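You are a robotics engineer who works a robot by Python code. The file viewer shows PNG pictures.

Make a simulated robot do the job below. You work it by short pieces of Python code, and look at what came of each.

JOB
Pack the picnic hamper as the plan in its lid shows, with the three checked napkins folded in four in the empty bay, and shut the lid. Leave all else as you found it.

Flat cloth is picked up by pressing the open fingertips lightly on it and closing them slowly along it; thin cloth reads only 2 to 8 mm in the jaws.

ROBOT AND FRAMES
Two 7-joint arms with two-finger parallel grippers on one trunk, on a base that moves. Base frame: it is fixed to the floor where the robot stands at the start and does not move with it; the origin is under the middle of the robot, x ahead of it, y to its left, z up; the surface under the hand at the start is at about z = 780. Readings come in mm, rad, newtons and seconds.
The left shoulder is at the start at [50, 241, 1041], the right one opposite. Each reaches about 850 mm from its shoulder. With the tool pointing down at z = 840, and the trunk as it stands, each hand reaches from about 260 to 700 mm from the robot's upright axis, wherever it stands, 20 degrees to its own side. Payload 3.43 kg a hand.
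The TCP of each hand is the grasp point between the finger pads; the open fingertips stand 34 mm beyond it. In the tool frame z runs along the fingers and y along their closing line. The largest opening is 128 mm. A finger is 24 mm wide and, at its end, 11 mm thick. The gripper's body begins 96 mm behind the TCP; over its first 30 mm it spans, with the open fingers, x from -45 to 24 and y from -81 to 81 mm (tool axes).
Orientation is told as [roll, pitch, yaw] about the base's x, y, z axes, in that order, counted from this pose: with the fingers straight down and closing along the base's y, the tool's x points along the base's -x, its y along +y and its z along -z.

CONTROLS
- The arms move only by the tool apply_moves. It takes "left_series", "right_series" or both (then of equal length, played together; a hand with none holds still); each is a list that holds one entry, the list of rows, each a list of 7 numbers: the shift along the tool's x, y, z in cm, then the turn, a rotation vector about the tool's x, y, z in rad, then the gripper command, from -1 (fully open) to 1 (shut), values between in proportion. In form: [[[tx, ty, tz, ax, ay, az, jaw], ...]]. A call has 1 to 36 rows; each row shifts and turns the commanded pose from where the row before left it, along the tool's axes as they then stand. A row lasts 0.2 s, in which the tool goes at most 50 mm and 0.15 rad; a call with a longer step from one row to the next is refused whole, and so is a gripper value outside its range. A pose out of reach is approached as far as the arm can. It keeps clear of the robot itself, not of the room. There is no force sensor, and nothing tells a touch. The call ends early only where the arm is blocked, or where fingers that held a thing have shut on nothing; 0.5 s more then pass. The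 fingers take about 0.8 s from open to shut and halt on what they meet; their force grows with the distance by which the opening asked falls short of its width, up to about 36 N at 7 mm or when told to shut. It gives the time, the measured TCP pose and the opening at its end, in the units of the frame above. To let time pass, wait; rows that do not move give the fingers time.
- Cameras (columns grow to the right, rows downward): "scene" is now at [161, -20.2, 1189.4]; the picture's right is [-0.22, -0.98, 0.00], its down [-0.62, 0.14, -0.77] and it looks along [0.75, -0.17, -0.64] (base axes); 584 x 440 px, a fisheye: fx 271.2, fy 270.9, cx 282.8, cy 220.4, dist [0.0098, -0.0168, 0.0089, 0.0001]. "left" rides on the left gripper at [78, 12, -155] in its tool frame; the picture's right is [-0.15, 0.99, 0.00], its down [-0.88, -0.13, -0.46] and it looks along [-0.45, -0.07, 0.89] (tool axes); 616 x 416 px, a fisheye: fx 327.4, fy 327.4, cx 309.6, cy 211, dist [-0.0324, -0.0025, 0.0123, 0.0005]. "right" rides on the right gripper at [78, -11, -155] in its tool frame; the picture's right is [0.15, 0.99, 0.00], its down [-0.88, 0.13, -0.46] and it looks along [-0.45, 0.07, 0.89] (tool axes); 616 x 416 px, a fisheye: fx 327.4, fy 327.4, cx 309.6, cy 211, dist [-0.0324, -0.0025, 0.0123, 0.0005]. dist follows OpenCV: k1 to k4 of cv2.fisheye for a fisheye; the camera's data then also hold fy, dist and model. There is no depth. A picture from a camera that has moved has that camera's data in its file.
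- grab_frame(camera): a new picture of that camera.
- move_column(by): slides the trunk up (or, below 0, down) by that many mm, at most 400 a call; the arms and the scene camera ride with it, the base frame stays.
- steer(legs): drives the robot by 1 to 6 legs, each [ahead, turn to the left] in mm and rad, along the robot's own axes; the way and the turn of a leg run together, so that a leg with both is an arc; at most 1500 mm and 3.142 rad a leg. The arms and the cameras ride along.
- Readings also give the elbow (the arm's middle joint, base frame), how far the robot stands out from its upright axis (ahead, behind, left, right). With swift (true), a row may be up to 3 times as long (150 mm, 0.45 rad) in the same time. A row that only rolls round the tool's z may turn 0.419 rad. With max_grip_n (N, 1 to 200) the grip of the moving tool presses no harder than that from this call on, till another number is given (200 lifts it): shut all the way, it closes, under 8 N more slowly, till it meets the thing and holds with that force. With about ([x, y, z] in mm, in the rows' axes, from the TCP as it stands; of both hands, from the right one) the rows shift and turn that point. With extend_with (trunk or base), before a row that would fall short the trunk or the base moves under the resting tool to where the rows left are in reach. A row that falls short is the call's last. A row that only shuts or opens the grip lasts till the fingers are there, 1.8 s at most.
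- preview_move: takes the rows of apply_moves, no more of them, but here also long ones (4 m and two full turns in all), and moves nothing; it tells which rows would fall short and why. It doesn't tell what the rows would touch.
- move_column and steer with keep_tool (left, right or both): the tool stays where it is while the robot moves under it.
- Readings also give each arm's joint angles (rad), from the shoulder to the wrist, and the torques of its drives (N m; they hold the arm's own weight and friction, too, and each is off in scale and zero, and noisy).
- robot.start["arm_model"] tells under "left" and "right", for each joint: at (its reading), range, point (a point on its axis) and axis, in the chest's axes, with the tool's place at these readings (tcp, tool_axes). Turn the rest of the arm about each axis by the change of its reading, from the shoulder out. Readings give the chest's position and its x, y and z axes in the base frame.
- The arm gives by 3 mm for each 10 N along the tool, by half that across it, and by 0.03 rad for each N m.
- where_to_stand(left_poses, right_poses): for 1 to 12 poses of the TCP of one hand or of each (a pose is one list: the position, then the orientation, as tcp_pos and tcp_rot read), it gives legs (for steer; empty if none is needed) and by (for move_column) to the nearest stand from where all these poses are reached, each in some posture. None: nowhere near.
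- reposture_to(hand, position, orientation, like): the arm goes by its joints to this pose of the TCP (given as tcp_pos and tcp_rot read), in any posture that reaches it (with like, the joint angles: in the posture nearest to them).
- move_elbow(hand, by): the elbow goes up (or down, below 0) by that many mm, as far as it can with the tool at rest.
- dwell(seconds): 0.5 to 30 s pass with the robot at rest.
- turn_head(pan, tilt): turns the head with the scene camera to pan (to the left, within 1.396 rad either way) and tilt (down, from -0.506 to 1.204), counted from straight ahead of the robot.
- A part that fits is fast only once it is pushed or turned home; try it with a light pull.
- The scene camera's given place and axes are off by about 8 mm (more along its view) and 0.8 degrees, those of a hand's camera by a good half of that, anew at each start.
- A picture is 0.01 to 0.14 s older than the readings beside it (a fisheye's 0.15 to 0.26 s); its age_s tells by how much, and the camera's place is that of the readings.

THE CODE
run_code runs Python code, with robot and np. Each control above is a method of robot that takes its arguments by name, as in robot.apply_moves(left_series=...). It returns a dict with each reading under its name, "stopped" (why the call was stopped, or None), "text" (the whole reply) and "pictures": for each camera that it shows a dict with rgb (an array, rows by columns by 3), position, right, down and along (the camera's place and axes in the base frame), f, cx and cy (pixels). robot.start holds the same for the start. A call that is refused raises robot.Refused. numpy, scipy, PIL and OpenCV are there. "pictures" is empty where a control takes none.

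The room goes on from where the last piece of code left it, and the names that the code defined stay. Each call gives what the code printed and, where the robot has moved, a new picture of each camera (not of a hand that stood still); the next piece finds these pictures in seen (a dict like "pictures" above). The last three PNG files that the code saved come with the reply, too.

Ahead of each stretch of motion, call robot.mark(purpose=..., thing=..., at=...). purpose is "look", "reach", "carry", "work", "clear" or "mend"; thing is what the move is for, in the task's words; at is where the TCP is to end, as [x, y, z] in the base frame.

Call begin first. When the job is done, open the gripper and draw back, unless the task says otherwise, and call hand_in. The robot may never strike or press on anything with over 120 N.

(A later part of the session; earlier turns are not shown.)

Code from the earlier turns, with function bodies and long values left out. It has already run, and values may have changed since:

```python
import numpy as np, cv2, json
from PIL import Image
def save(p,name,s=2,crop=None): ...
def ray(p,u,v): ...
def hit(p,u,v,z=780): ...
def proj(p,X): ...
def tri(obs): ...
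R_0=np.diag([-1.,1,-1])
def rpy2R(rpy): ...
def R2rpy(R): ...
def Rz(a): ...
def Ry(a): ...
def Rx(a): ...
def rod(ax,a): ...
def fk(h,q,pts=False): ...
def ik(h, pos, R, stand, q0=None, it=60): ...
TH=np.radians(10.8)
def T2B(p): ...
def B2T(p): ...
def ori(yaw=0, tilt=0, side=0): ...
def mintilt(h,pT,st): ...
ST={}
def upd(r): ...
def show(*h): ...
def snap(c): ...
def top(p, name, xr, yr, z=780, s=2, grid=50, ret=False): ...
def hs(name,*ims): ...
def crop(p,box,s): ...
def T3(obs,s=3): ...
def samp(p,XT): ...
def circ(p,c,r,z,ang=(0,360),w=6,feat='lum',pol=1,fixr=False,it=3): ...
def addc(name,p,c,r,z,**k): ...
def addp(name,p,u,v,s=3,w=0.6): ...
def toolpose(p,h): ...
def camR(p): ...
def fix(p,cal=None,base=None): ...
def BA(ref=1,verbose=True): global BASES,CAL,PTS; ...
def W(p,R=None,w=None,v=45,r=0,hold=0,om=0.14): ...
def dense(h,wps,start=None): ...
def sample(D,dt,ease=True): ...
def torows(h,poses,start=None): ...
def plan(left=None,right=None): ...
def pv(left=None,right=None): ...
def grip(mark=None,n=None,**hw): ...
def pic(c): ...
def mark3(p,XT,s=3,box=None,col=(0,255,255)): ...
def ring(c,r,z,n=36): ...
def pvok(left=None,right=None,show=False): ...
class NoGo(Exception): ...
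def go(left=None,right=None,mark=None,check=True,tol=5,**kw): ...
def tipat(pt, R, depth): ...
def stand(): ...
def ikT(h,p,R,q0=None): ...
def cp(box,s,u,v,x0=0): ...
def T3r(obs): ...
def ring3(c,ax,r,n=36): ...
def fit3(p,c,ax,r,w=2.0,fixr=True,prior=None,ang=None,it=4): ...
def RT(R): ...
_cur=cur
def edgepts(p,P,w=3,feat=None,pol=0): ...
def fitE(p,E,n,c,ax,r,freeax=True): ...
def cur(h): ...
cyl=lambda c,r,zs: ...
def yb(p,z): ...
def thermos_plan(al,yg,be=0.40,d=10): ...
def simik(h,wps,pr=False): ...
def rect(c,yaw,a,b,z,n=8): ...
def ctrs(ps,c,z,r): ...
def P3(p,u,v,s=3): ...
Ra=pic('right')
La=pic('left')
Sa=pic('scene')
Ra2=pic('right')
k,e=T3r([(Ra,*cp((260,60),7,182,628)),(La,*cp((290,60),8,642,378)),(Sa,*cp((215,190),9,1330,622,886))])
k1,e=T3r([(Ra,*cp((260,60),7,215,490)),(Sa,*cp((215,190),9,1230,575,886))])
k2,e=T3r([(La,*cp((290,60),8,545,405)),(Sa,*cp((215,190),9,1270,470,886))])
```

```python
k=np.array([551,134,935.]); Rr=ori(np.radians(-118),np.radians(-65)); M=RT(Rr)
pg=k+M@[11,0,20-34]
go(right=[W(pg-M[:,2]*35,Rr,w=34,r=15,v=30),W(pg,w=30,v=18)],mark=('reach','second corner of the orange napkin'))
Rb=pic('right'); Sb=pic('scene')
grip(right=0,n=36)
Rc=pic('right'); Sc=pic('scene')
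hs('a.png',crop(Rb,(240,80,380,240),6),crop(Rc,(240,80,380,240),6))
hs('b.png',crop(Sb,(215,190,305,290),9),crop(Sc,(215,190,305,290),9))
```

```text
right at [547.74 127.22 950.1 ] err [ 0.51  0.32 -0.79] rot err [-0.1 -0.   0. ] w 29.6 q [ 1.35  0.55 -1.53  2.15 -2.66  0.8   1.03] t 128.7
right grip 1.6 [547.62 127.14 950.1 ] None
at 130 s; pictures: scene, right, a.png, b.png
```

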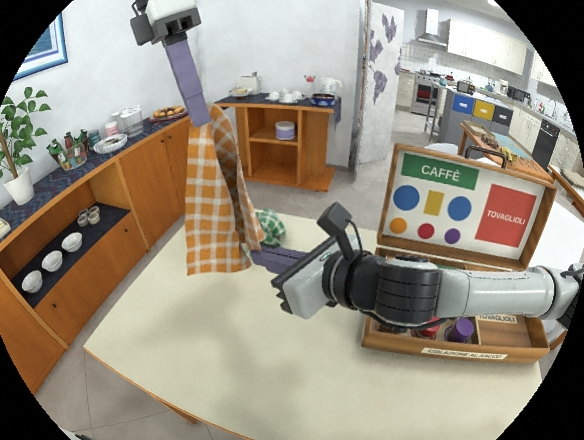

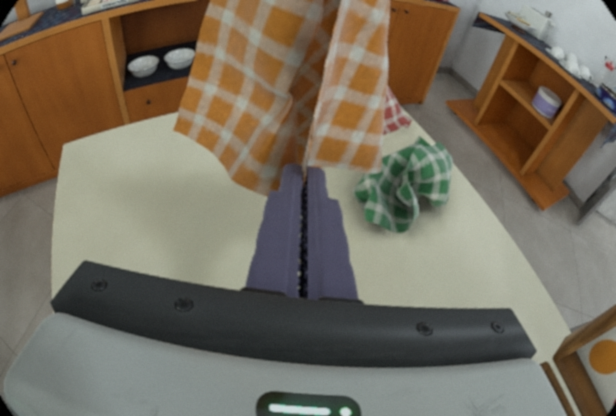

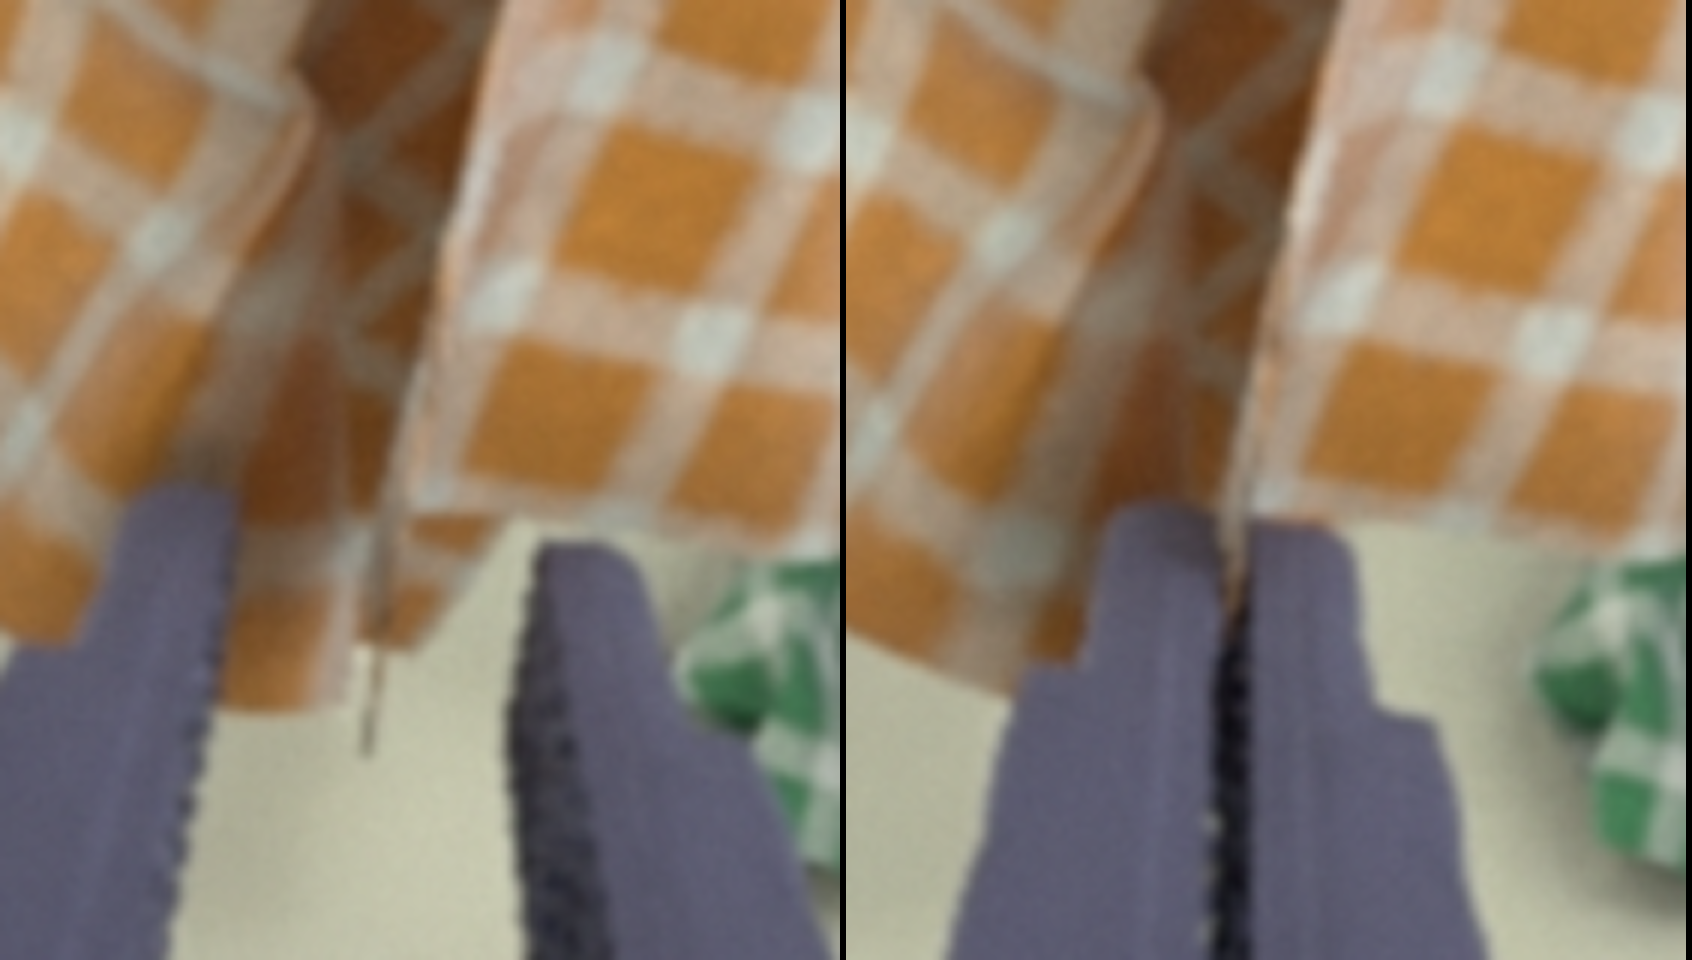

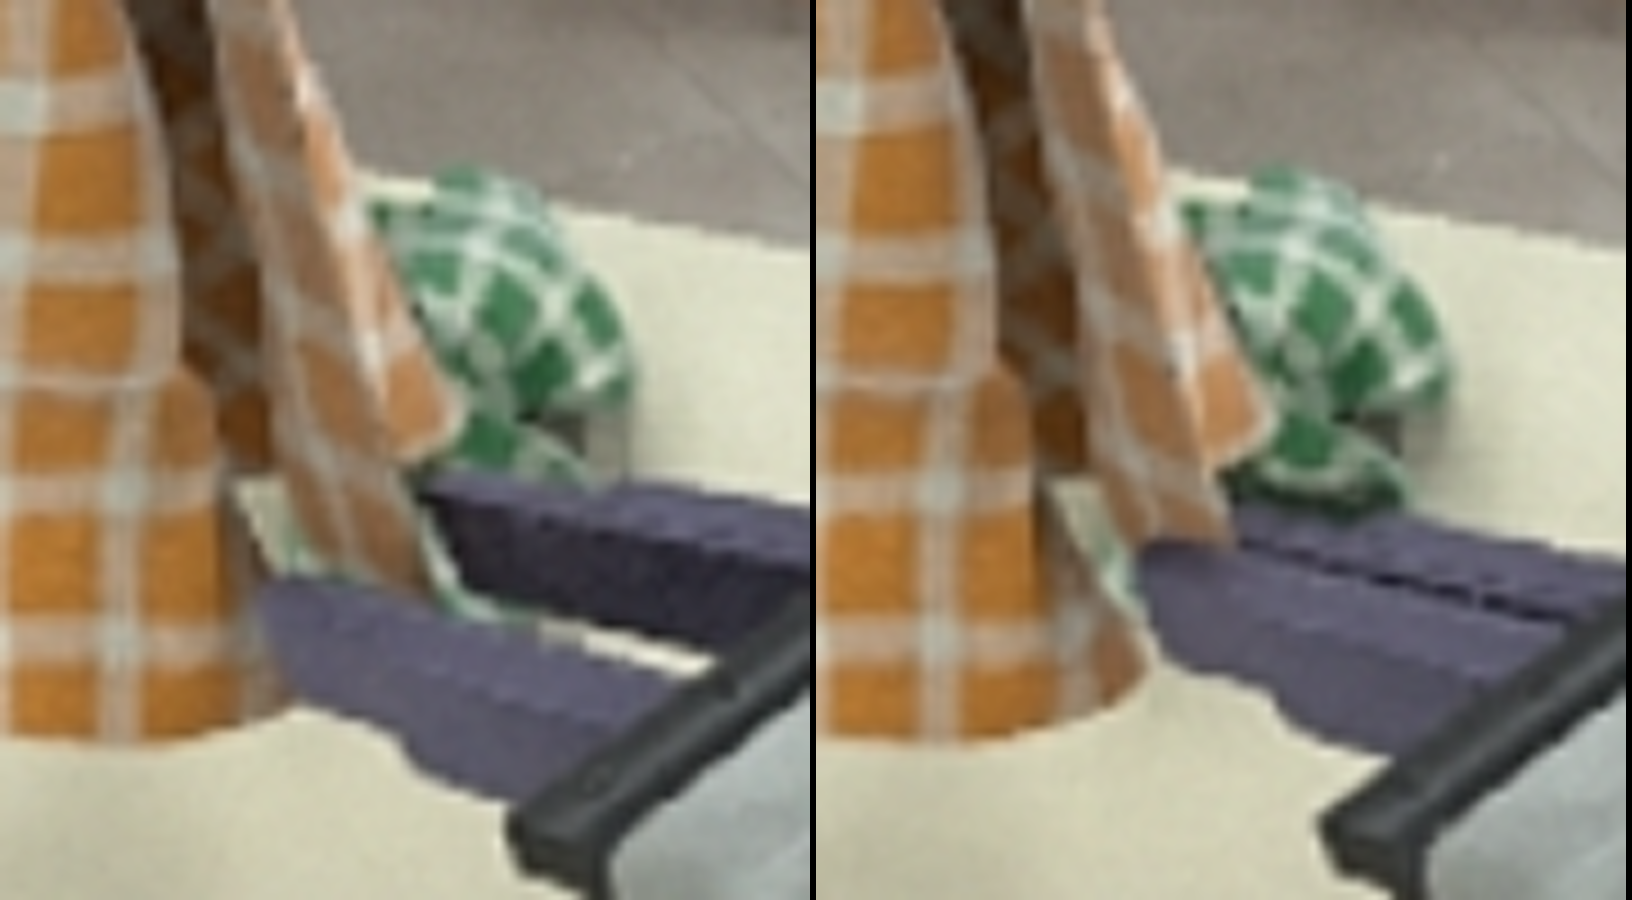

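```python
def hold(side,X,Y,Z,pitch=0,lean=0.15,yaw=0,w=None,**k):
    # fingertip at X,Y,Z; closing along X; pitch>0: fingers point ahead (+X); lean>0: fingers point inward
    R=Rz(TH+yaw)@Ry(-pitch)@Rz(side*np.pi/2)@Ry(lean)@R_0
    return W(tipat((X,Y,Z),R,34),R,w=w,**k)
def tipof(h):
    t,R=_cur(h); return t+RT(R)@[0,0,34]
lw=[hold(1,500,256,1085,v=30,om=0.11)]; rw=[hold(-1,500,24,1085,v=30,om=0.11)]
print(simik('right',rw),simik('left',lw))
go(left=lw,right=rw,mark=('work','spread the orange napkin'))
upd(robot.dwell(seconds=1.0))
Ra=pic('right'); La=pic('left'); Sa=pic('scene'); show()
save(Sa,'a.png',3); hs('b.png',crop(La,(120,0,500,300),2.4),crop(Ra,(120,0,500,300),2.4))
```

```text
(np.float64(0.1), array([0.83, 0.73, 0.97, 0.36, 0.34, 0.32, 2.03])) (np.float64(0.4), array([0.5 , 0.93, 0.56, 0.97, 1.98, 0.27, 2.05]))
left at [ 499.82  260.76 1118.8 ] err [-0.18 -0.32  0.18] rot err [0.3 0.2 0.2] w 2.0 q [ 2.38  0.77 -1.91  1.55 -0.89  1.74 -0.95] t 132.5
right at [ 499.97   18.75 1119.6 ] err [-0.03 -0.17  0.98] rot err [ 0.  -0.1  0. ] w 1.6 q [ 2.1   0.32 -1.44  1.54 -1.04  1.72 -0.08] t 132.5
left T [ 499.82  260.76 1118.9 ] z [-0.   -0.14 -0.99] y [-1. -0.  0.] w 2.0 q [2.375, 0.766, -1.915, 1.546, -0.89, 1.74, -0.946] elb [ 252.4   442.54 1267.  ]
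right T [ 500.09   18.83 1119.2 ] z [ 0.    0.15 -0.99] y [ 1. -0.  0.] w 1.6 q [2.103, 0.326, -1.436, 1.545, -1.042, 1.714, -0.077] elb [ 459.23 -298.34 1256.  ]
stop None t 133.7 robot [108.7, -8.8, 0.343] chest [109.0, -8.9, 1101.8]
at 134 s; pictures: scene, right, left, a.png, b.png
```

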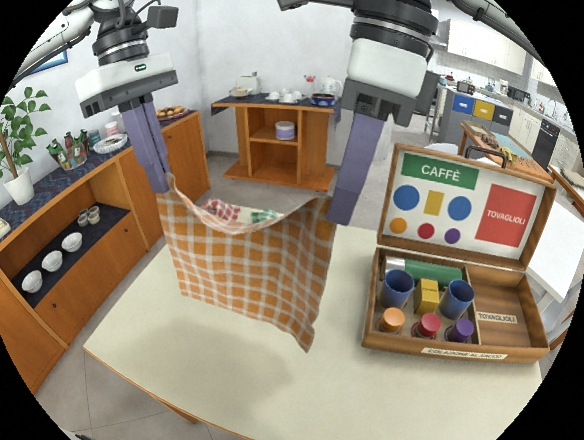

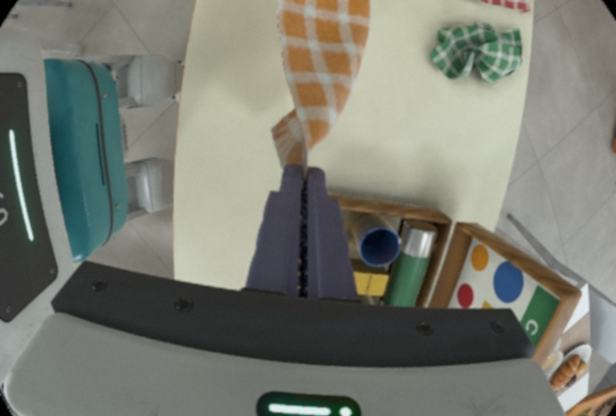

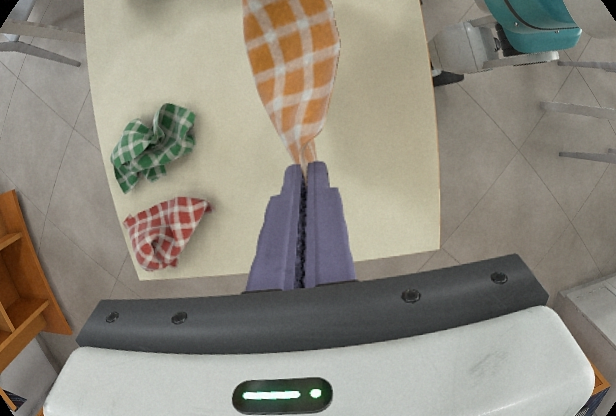

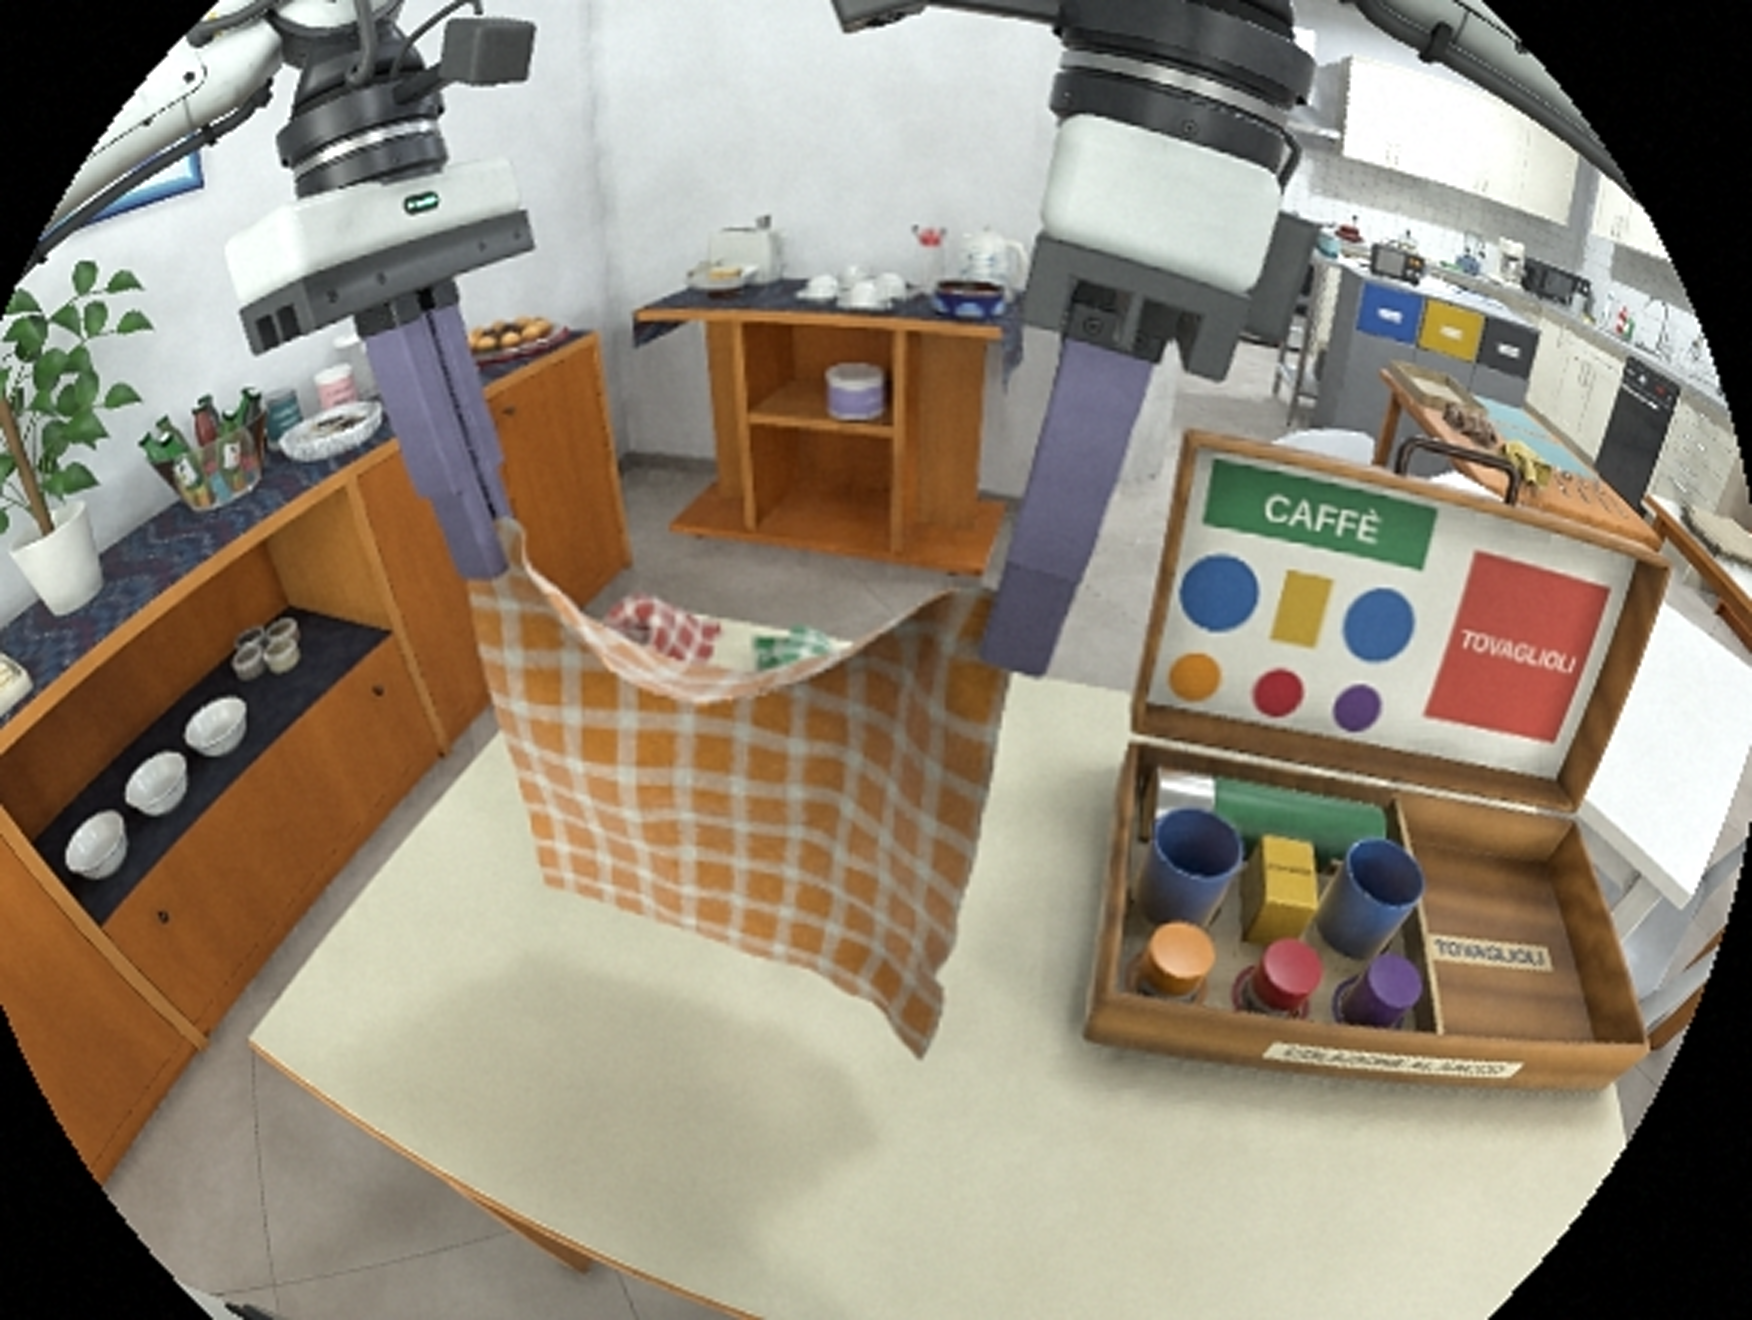

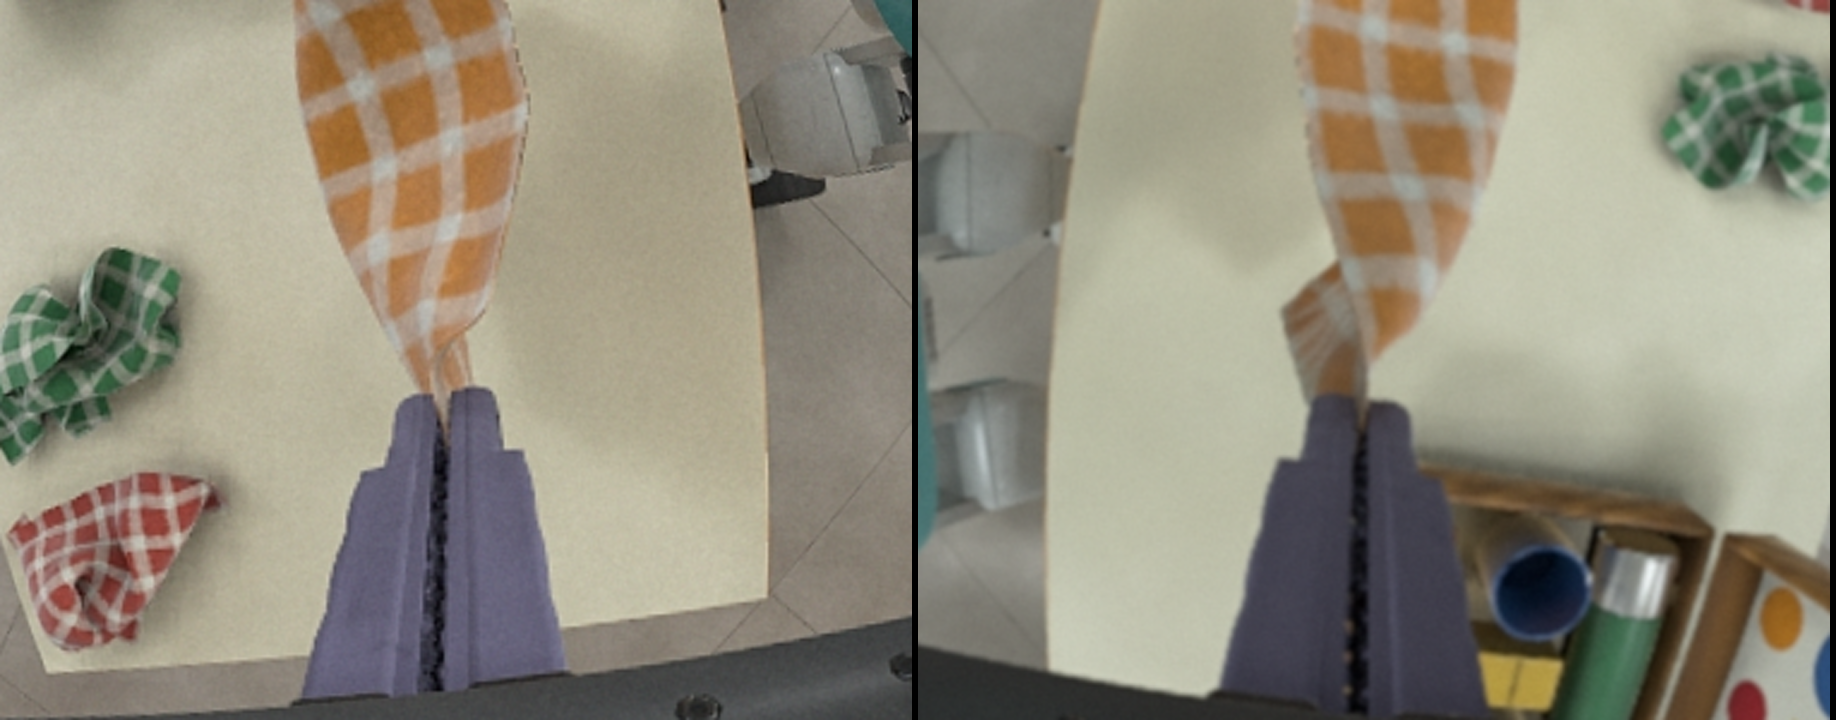

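```python
def vert(p,name,X,yr,zr,s=3,grid=20):
    zs=np.arange(zr[1],zr[0],-1/s); ys=np.arange(yr[1],yr[0],-1/s); Y,Z=np.meshgrid(ys,zs)
    uv=proj(p,T2B(np.stack([np.full_like(Y,X),Y,Z],-1))).astype(np.float32); im=cv2.remap(p['rgb'],uv[...,0],uv[...,1],cv2.INTER_CUBIC); ov=im.copy()
    gz=range(int(np.ceil(zr[0]/grid))*grid,int(zr[1])+1,grid); gy=range(int(np.ceil(yr[0]/grid))*grid,int(yr[1])+1,grid)
    for z in gz: r=int(round((zr[1]-z)*s)); cv2.line(ov,(0,r),(im.shape[1],r),(0,255,255),1)
    for y in gy: c=int(round((yr[1]-y)*s)); cv2.line(ov,(c,0),(c,im.shape[0]),(0,255,255),1)
    im=cv2.addWeighted(ov,0.35,im,0.65,0)
    for z in gz: cv2.putText(im,str(z),(2,int(round((zr[1]-z)*s))-2),0,0.45,(0,0,200),1,cv2.LINE_AA)
    for y in gy: cv2.putText(im,str(y),(int(round((yr[1]-y)*s))+2,im.shape[0]-4),0,0.45,(200,0,0),1,cv2.LINE_AA)
    if name: Image.fromarray(im).save(name)
    return im
Sa=pic('scene');Ra=pic('right');La=pic('left')
vert(Sa,'a.png',502,(-40,320),(780,1140),s=3.5)
print('BR',T3r([P3(Sa,922,1060),(Ra,*cp((120,0),2.4,1283,310,918))]))
hs('b.png',top(La,None,(420,580),(-10,290),z=1075,s=4,grid=20))
hs('c.png',top(Ra,None,(420,580),(-10,290),z=1075,s=4,grid=20))
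```

```text
BR (array([459.  ,  33.2 , 832.86]), [0.2, 0.2])
at 134 s; pictures: a.png, b.png, c.png
```

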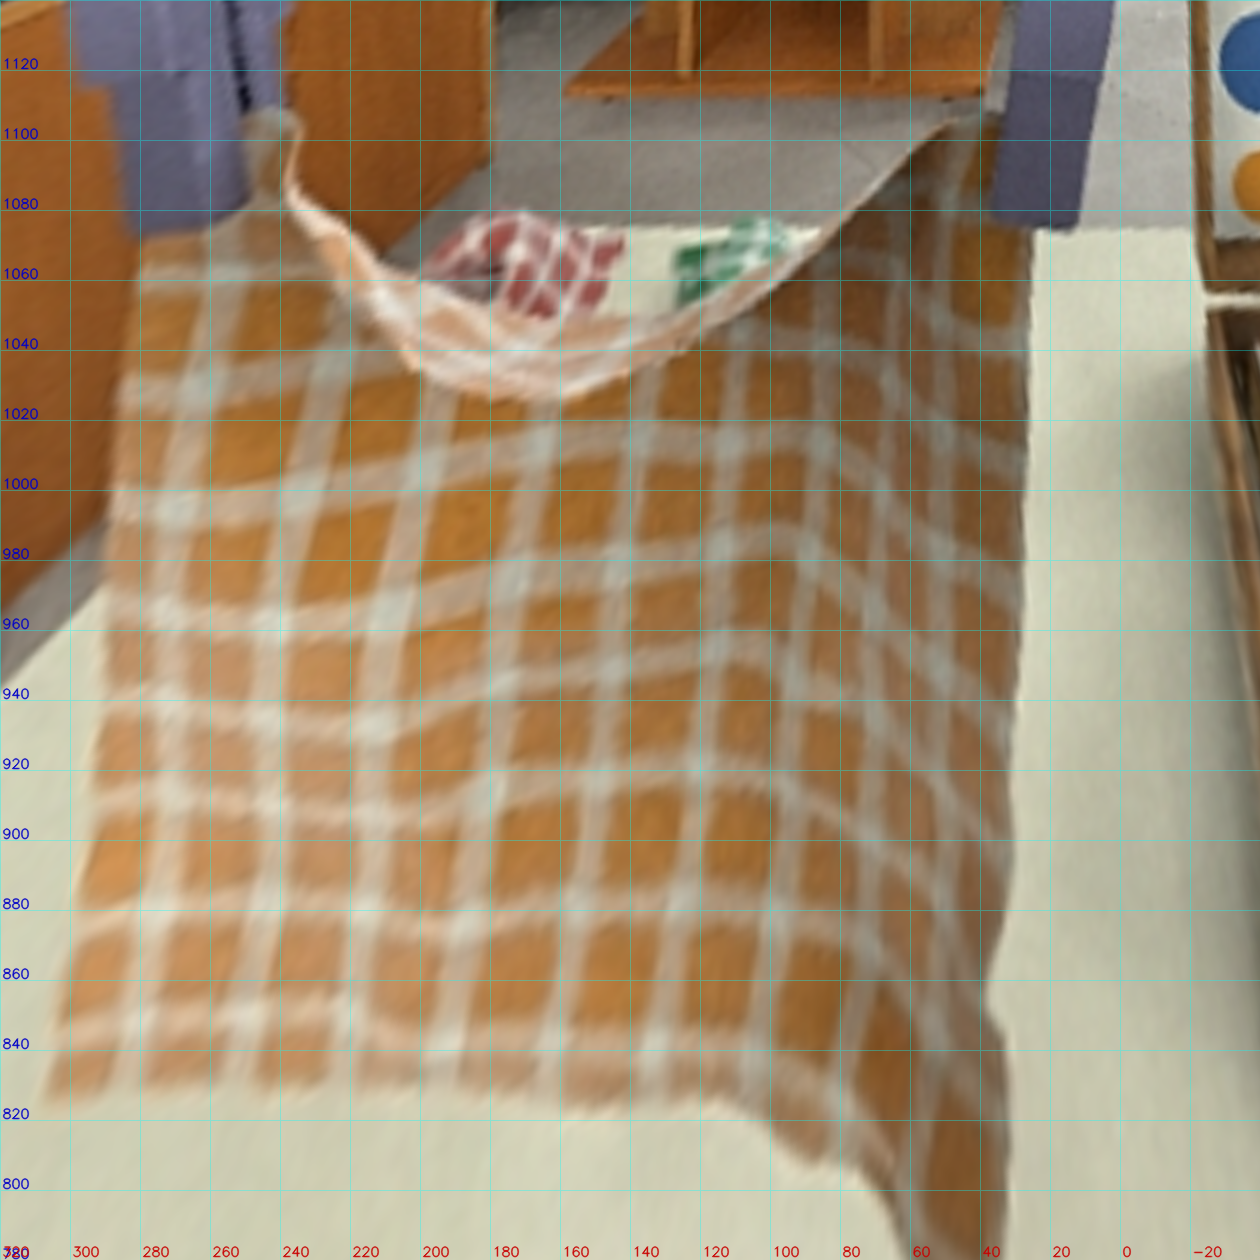

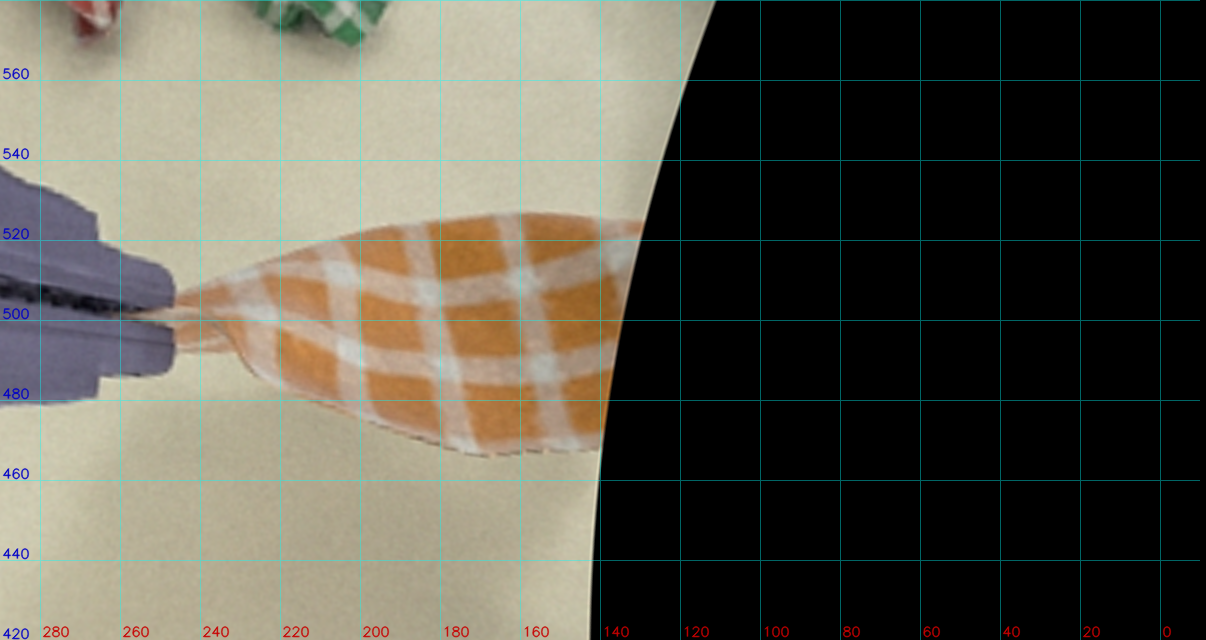

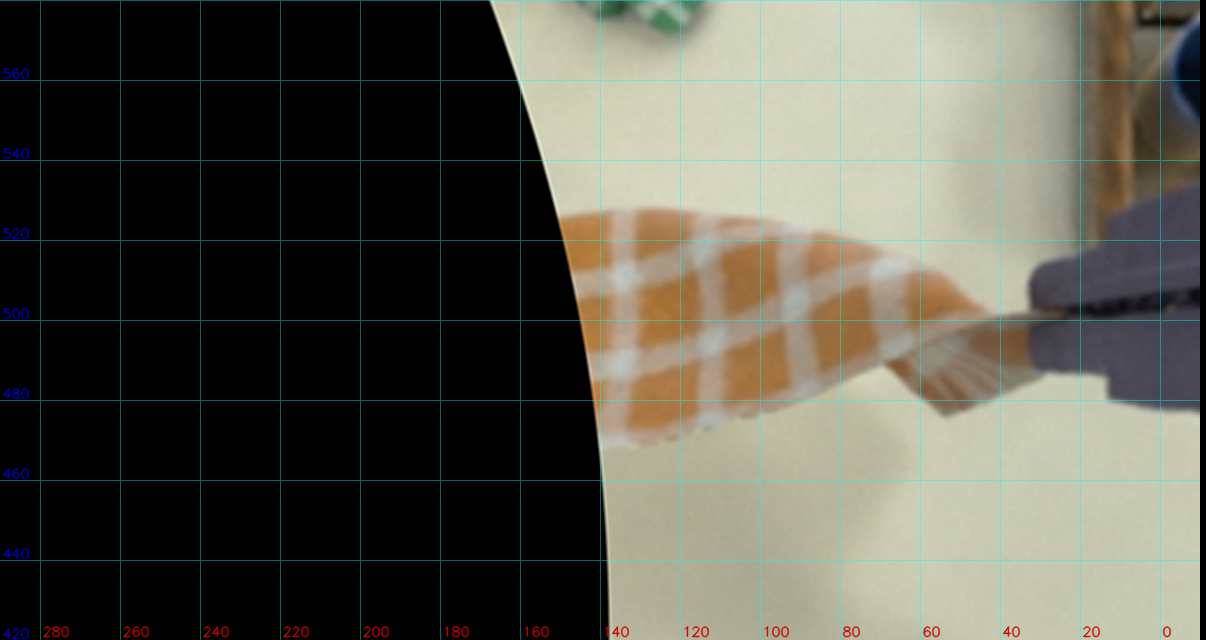

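```python
def both(pts,yl,yr,lean=0.08,yaw=0,**k):
    L=[hold(1,X,yl,Z,pitch=p,lean=lean,**{**k,'r':k.get('r',30)}) for X,Z,p in pts]; R=[hold(-1,X,yr,Z,pitch=p,lean=lean,**{**k,'r':k.get('r',30)}) for X,Z,p in pts]
    return L,R
lw,rw=both([(470,1065,0)],266,8,v=20)
go(left=lw,right=rw,mark=('work','spread the orange napkin'))
Sa=pic('scene'); vert(Sa,'a.png',472,(-40,320),(780,1140),s=3)
lw,rw=both([(490,1035,0),(550,985,-0.1),(610,930,-0.2),(660,890,-0.2)],266,8,v=20)
l2,r2=both([(620,900,0.1),(550,870,0.45),(510,800,0.6)],266,8,v=20)
print(pvok(lw+l2,rw+r2),simik('right',rw+r2),simik('left',lw+l2))
print(ST['left_joint torques'],ST['right_joint torques'])
```

```text
left at [ 470.62  268.88 1098.6 ] err [ 0.62  0.16 -0.29] rot err [-0.2 -0.2 -0.2] w 2.0 q [ 2.4   0.85 -1.92  1.72 -0.94  1.73 -0.88] t 134.5
right at [ 470.22    5.28 1098.6 ] err [ 0.22  0.   -0.29] rot err [0.1 0.1 0.2] w 1.6 q [ 2.11  0.35 -1.45  1.68 -1.02  1.72  0.01] t 134.5
True (np.float64(0.1), array([0.88, 0.56, 0.54, 0.29, 0.66, 0.3 , 2.25])) (np.float64(0.1), array([0.58, 0.66, 0.21, 0.13, 0.48, 0.3 , 1.63]))
[9.37, -3.85, 4.99, -3.73, 0.28, 0.1, -0.07] [12.0, 0.18, 5.48, -2.42, 0.13, 0.02, -0.1]
at 136 s; pictures: scene, right, left, a.png
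```

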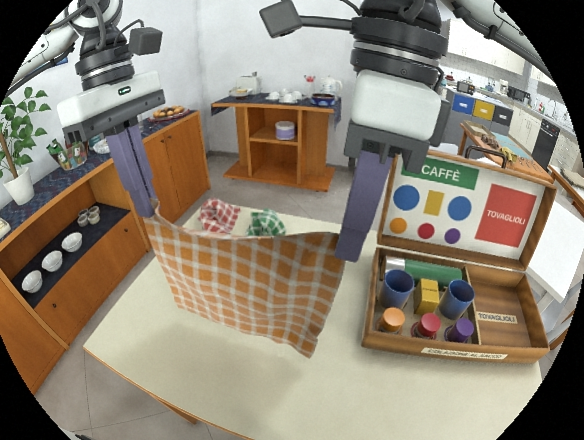

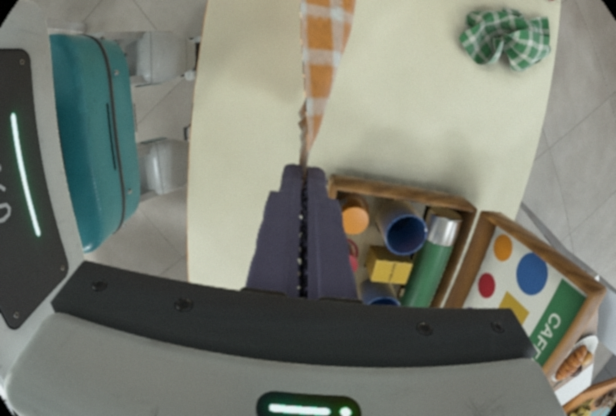

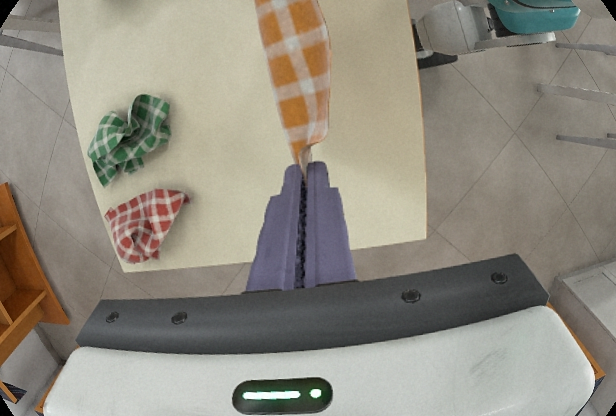

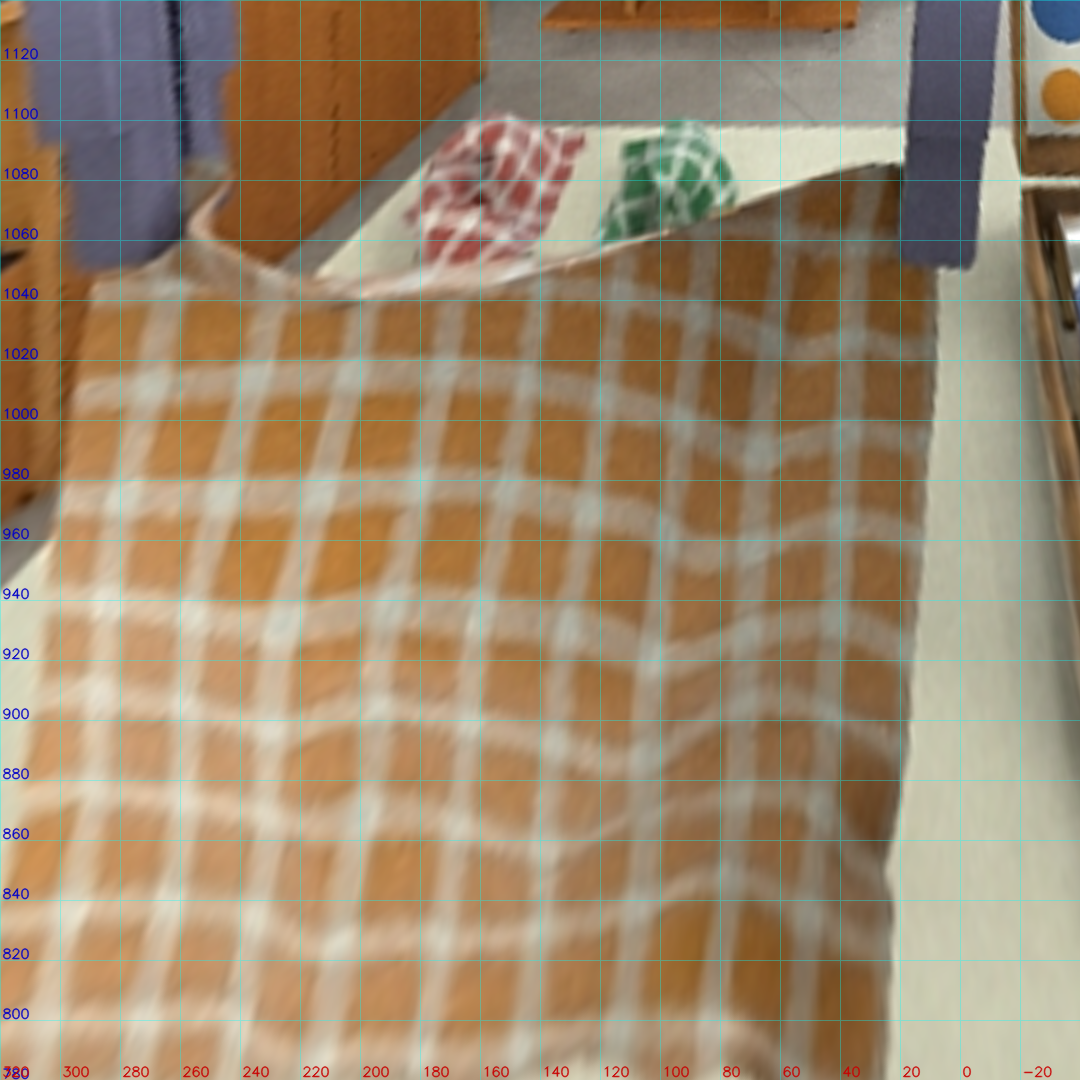

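```python
go(left=lw,right=rw,mark=('work','lay the lower half of the orange napkin on the table'))
upd(robot.turn_head(pan=0.2,tilt=0.85))
Ra=pic('right'); La=pic('left'); Sa=pic('scene')
save(Sa,'a.png',3)
hs('b.png',*[top(p,None,(420,720),(-40,320),z=781,s=2.5,grid=20) for p in (La,Ra)])
hs('c.png',top(Sa,None,(420,720),(-40,320),z=781,s=3,grid=20))
```

```text
left at [666.24 270.25 923.2 ] err [-0.49  1.53 -0.02] rot err [0.4 0.1 0.3] w 2.0 q [ 1.75  0.17 -2.01  0.47 -1.03  1.74 -1.45] t 140.9
right at [667.04   3.88 923.2 ] err [ 0.31 -1.41 -0.02] rot err [-0.1 -0.1 -0.1] w 1.6 q [ 1.7   0.11 -1.65  0.8  -1.24  1.68 -0.7 ] t 140.9
at 142 s; pictures: scene, right, left, a.png, b.png, c.png
```

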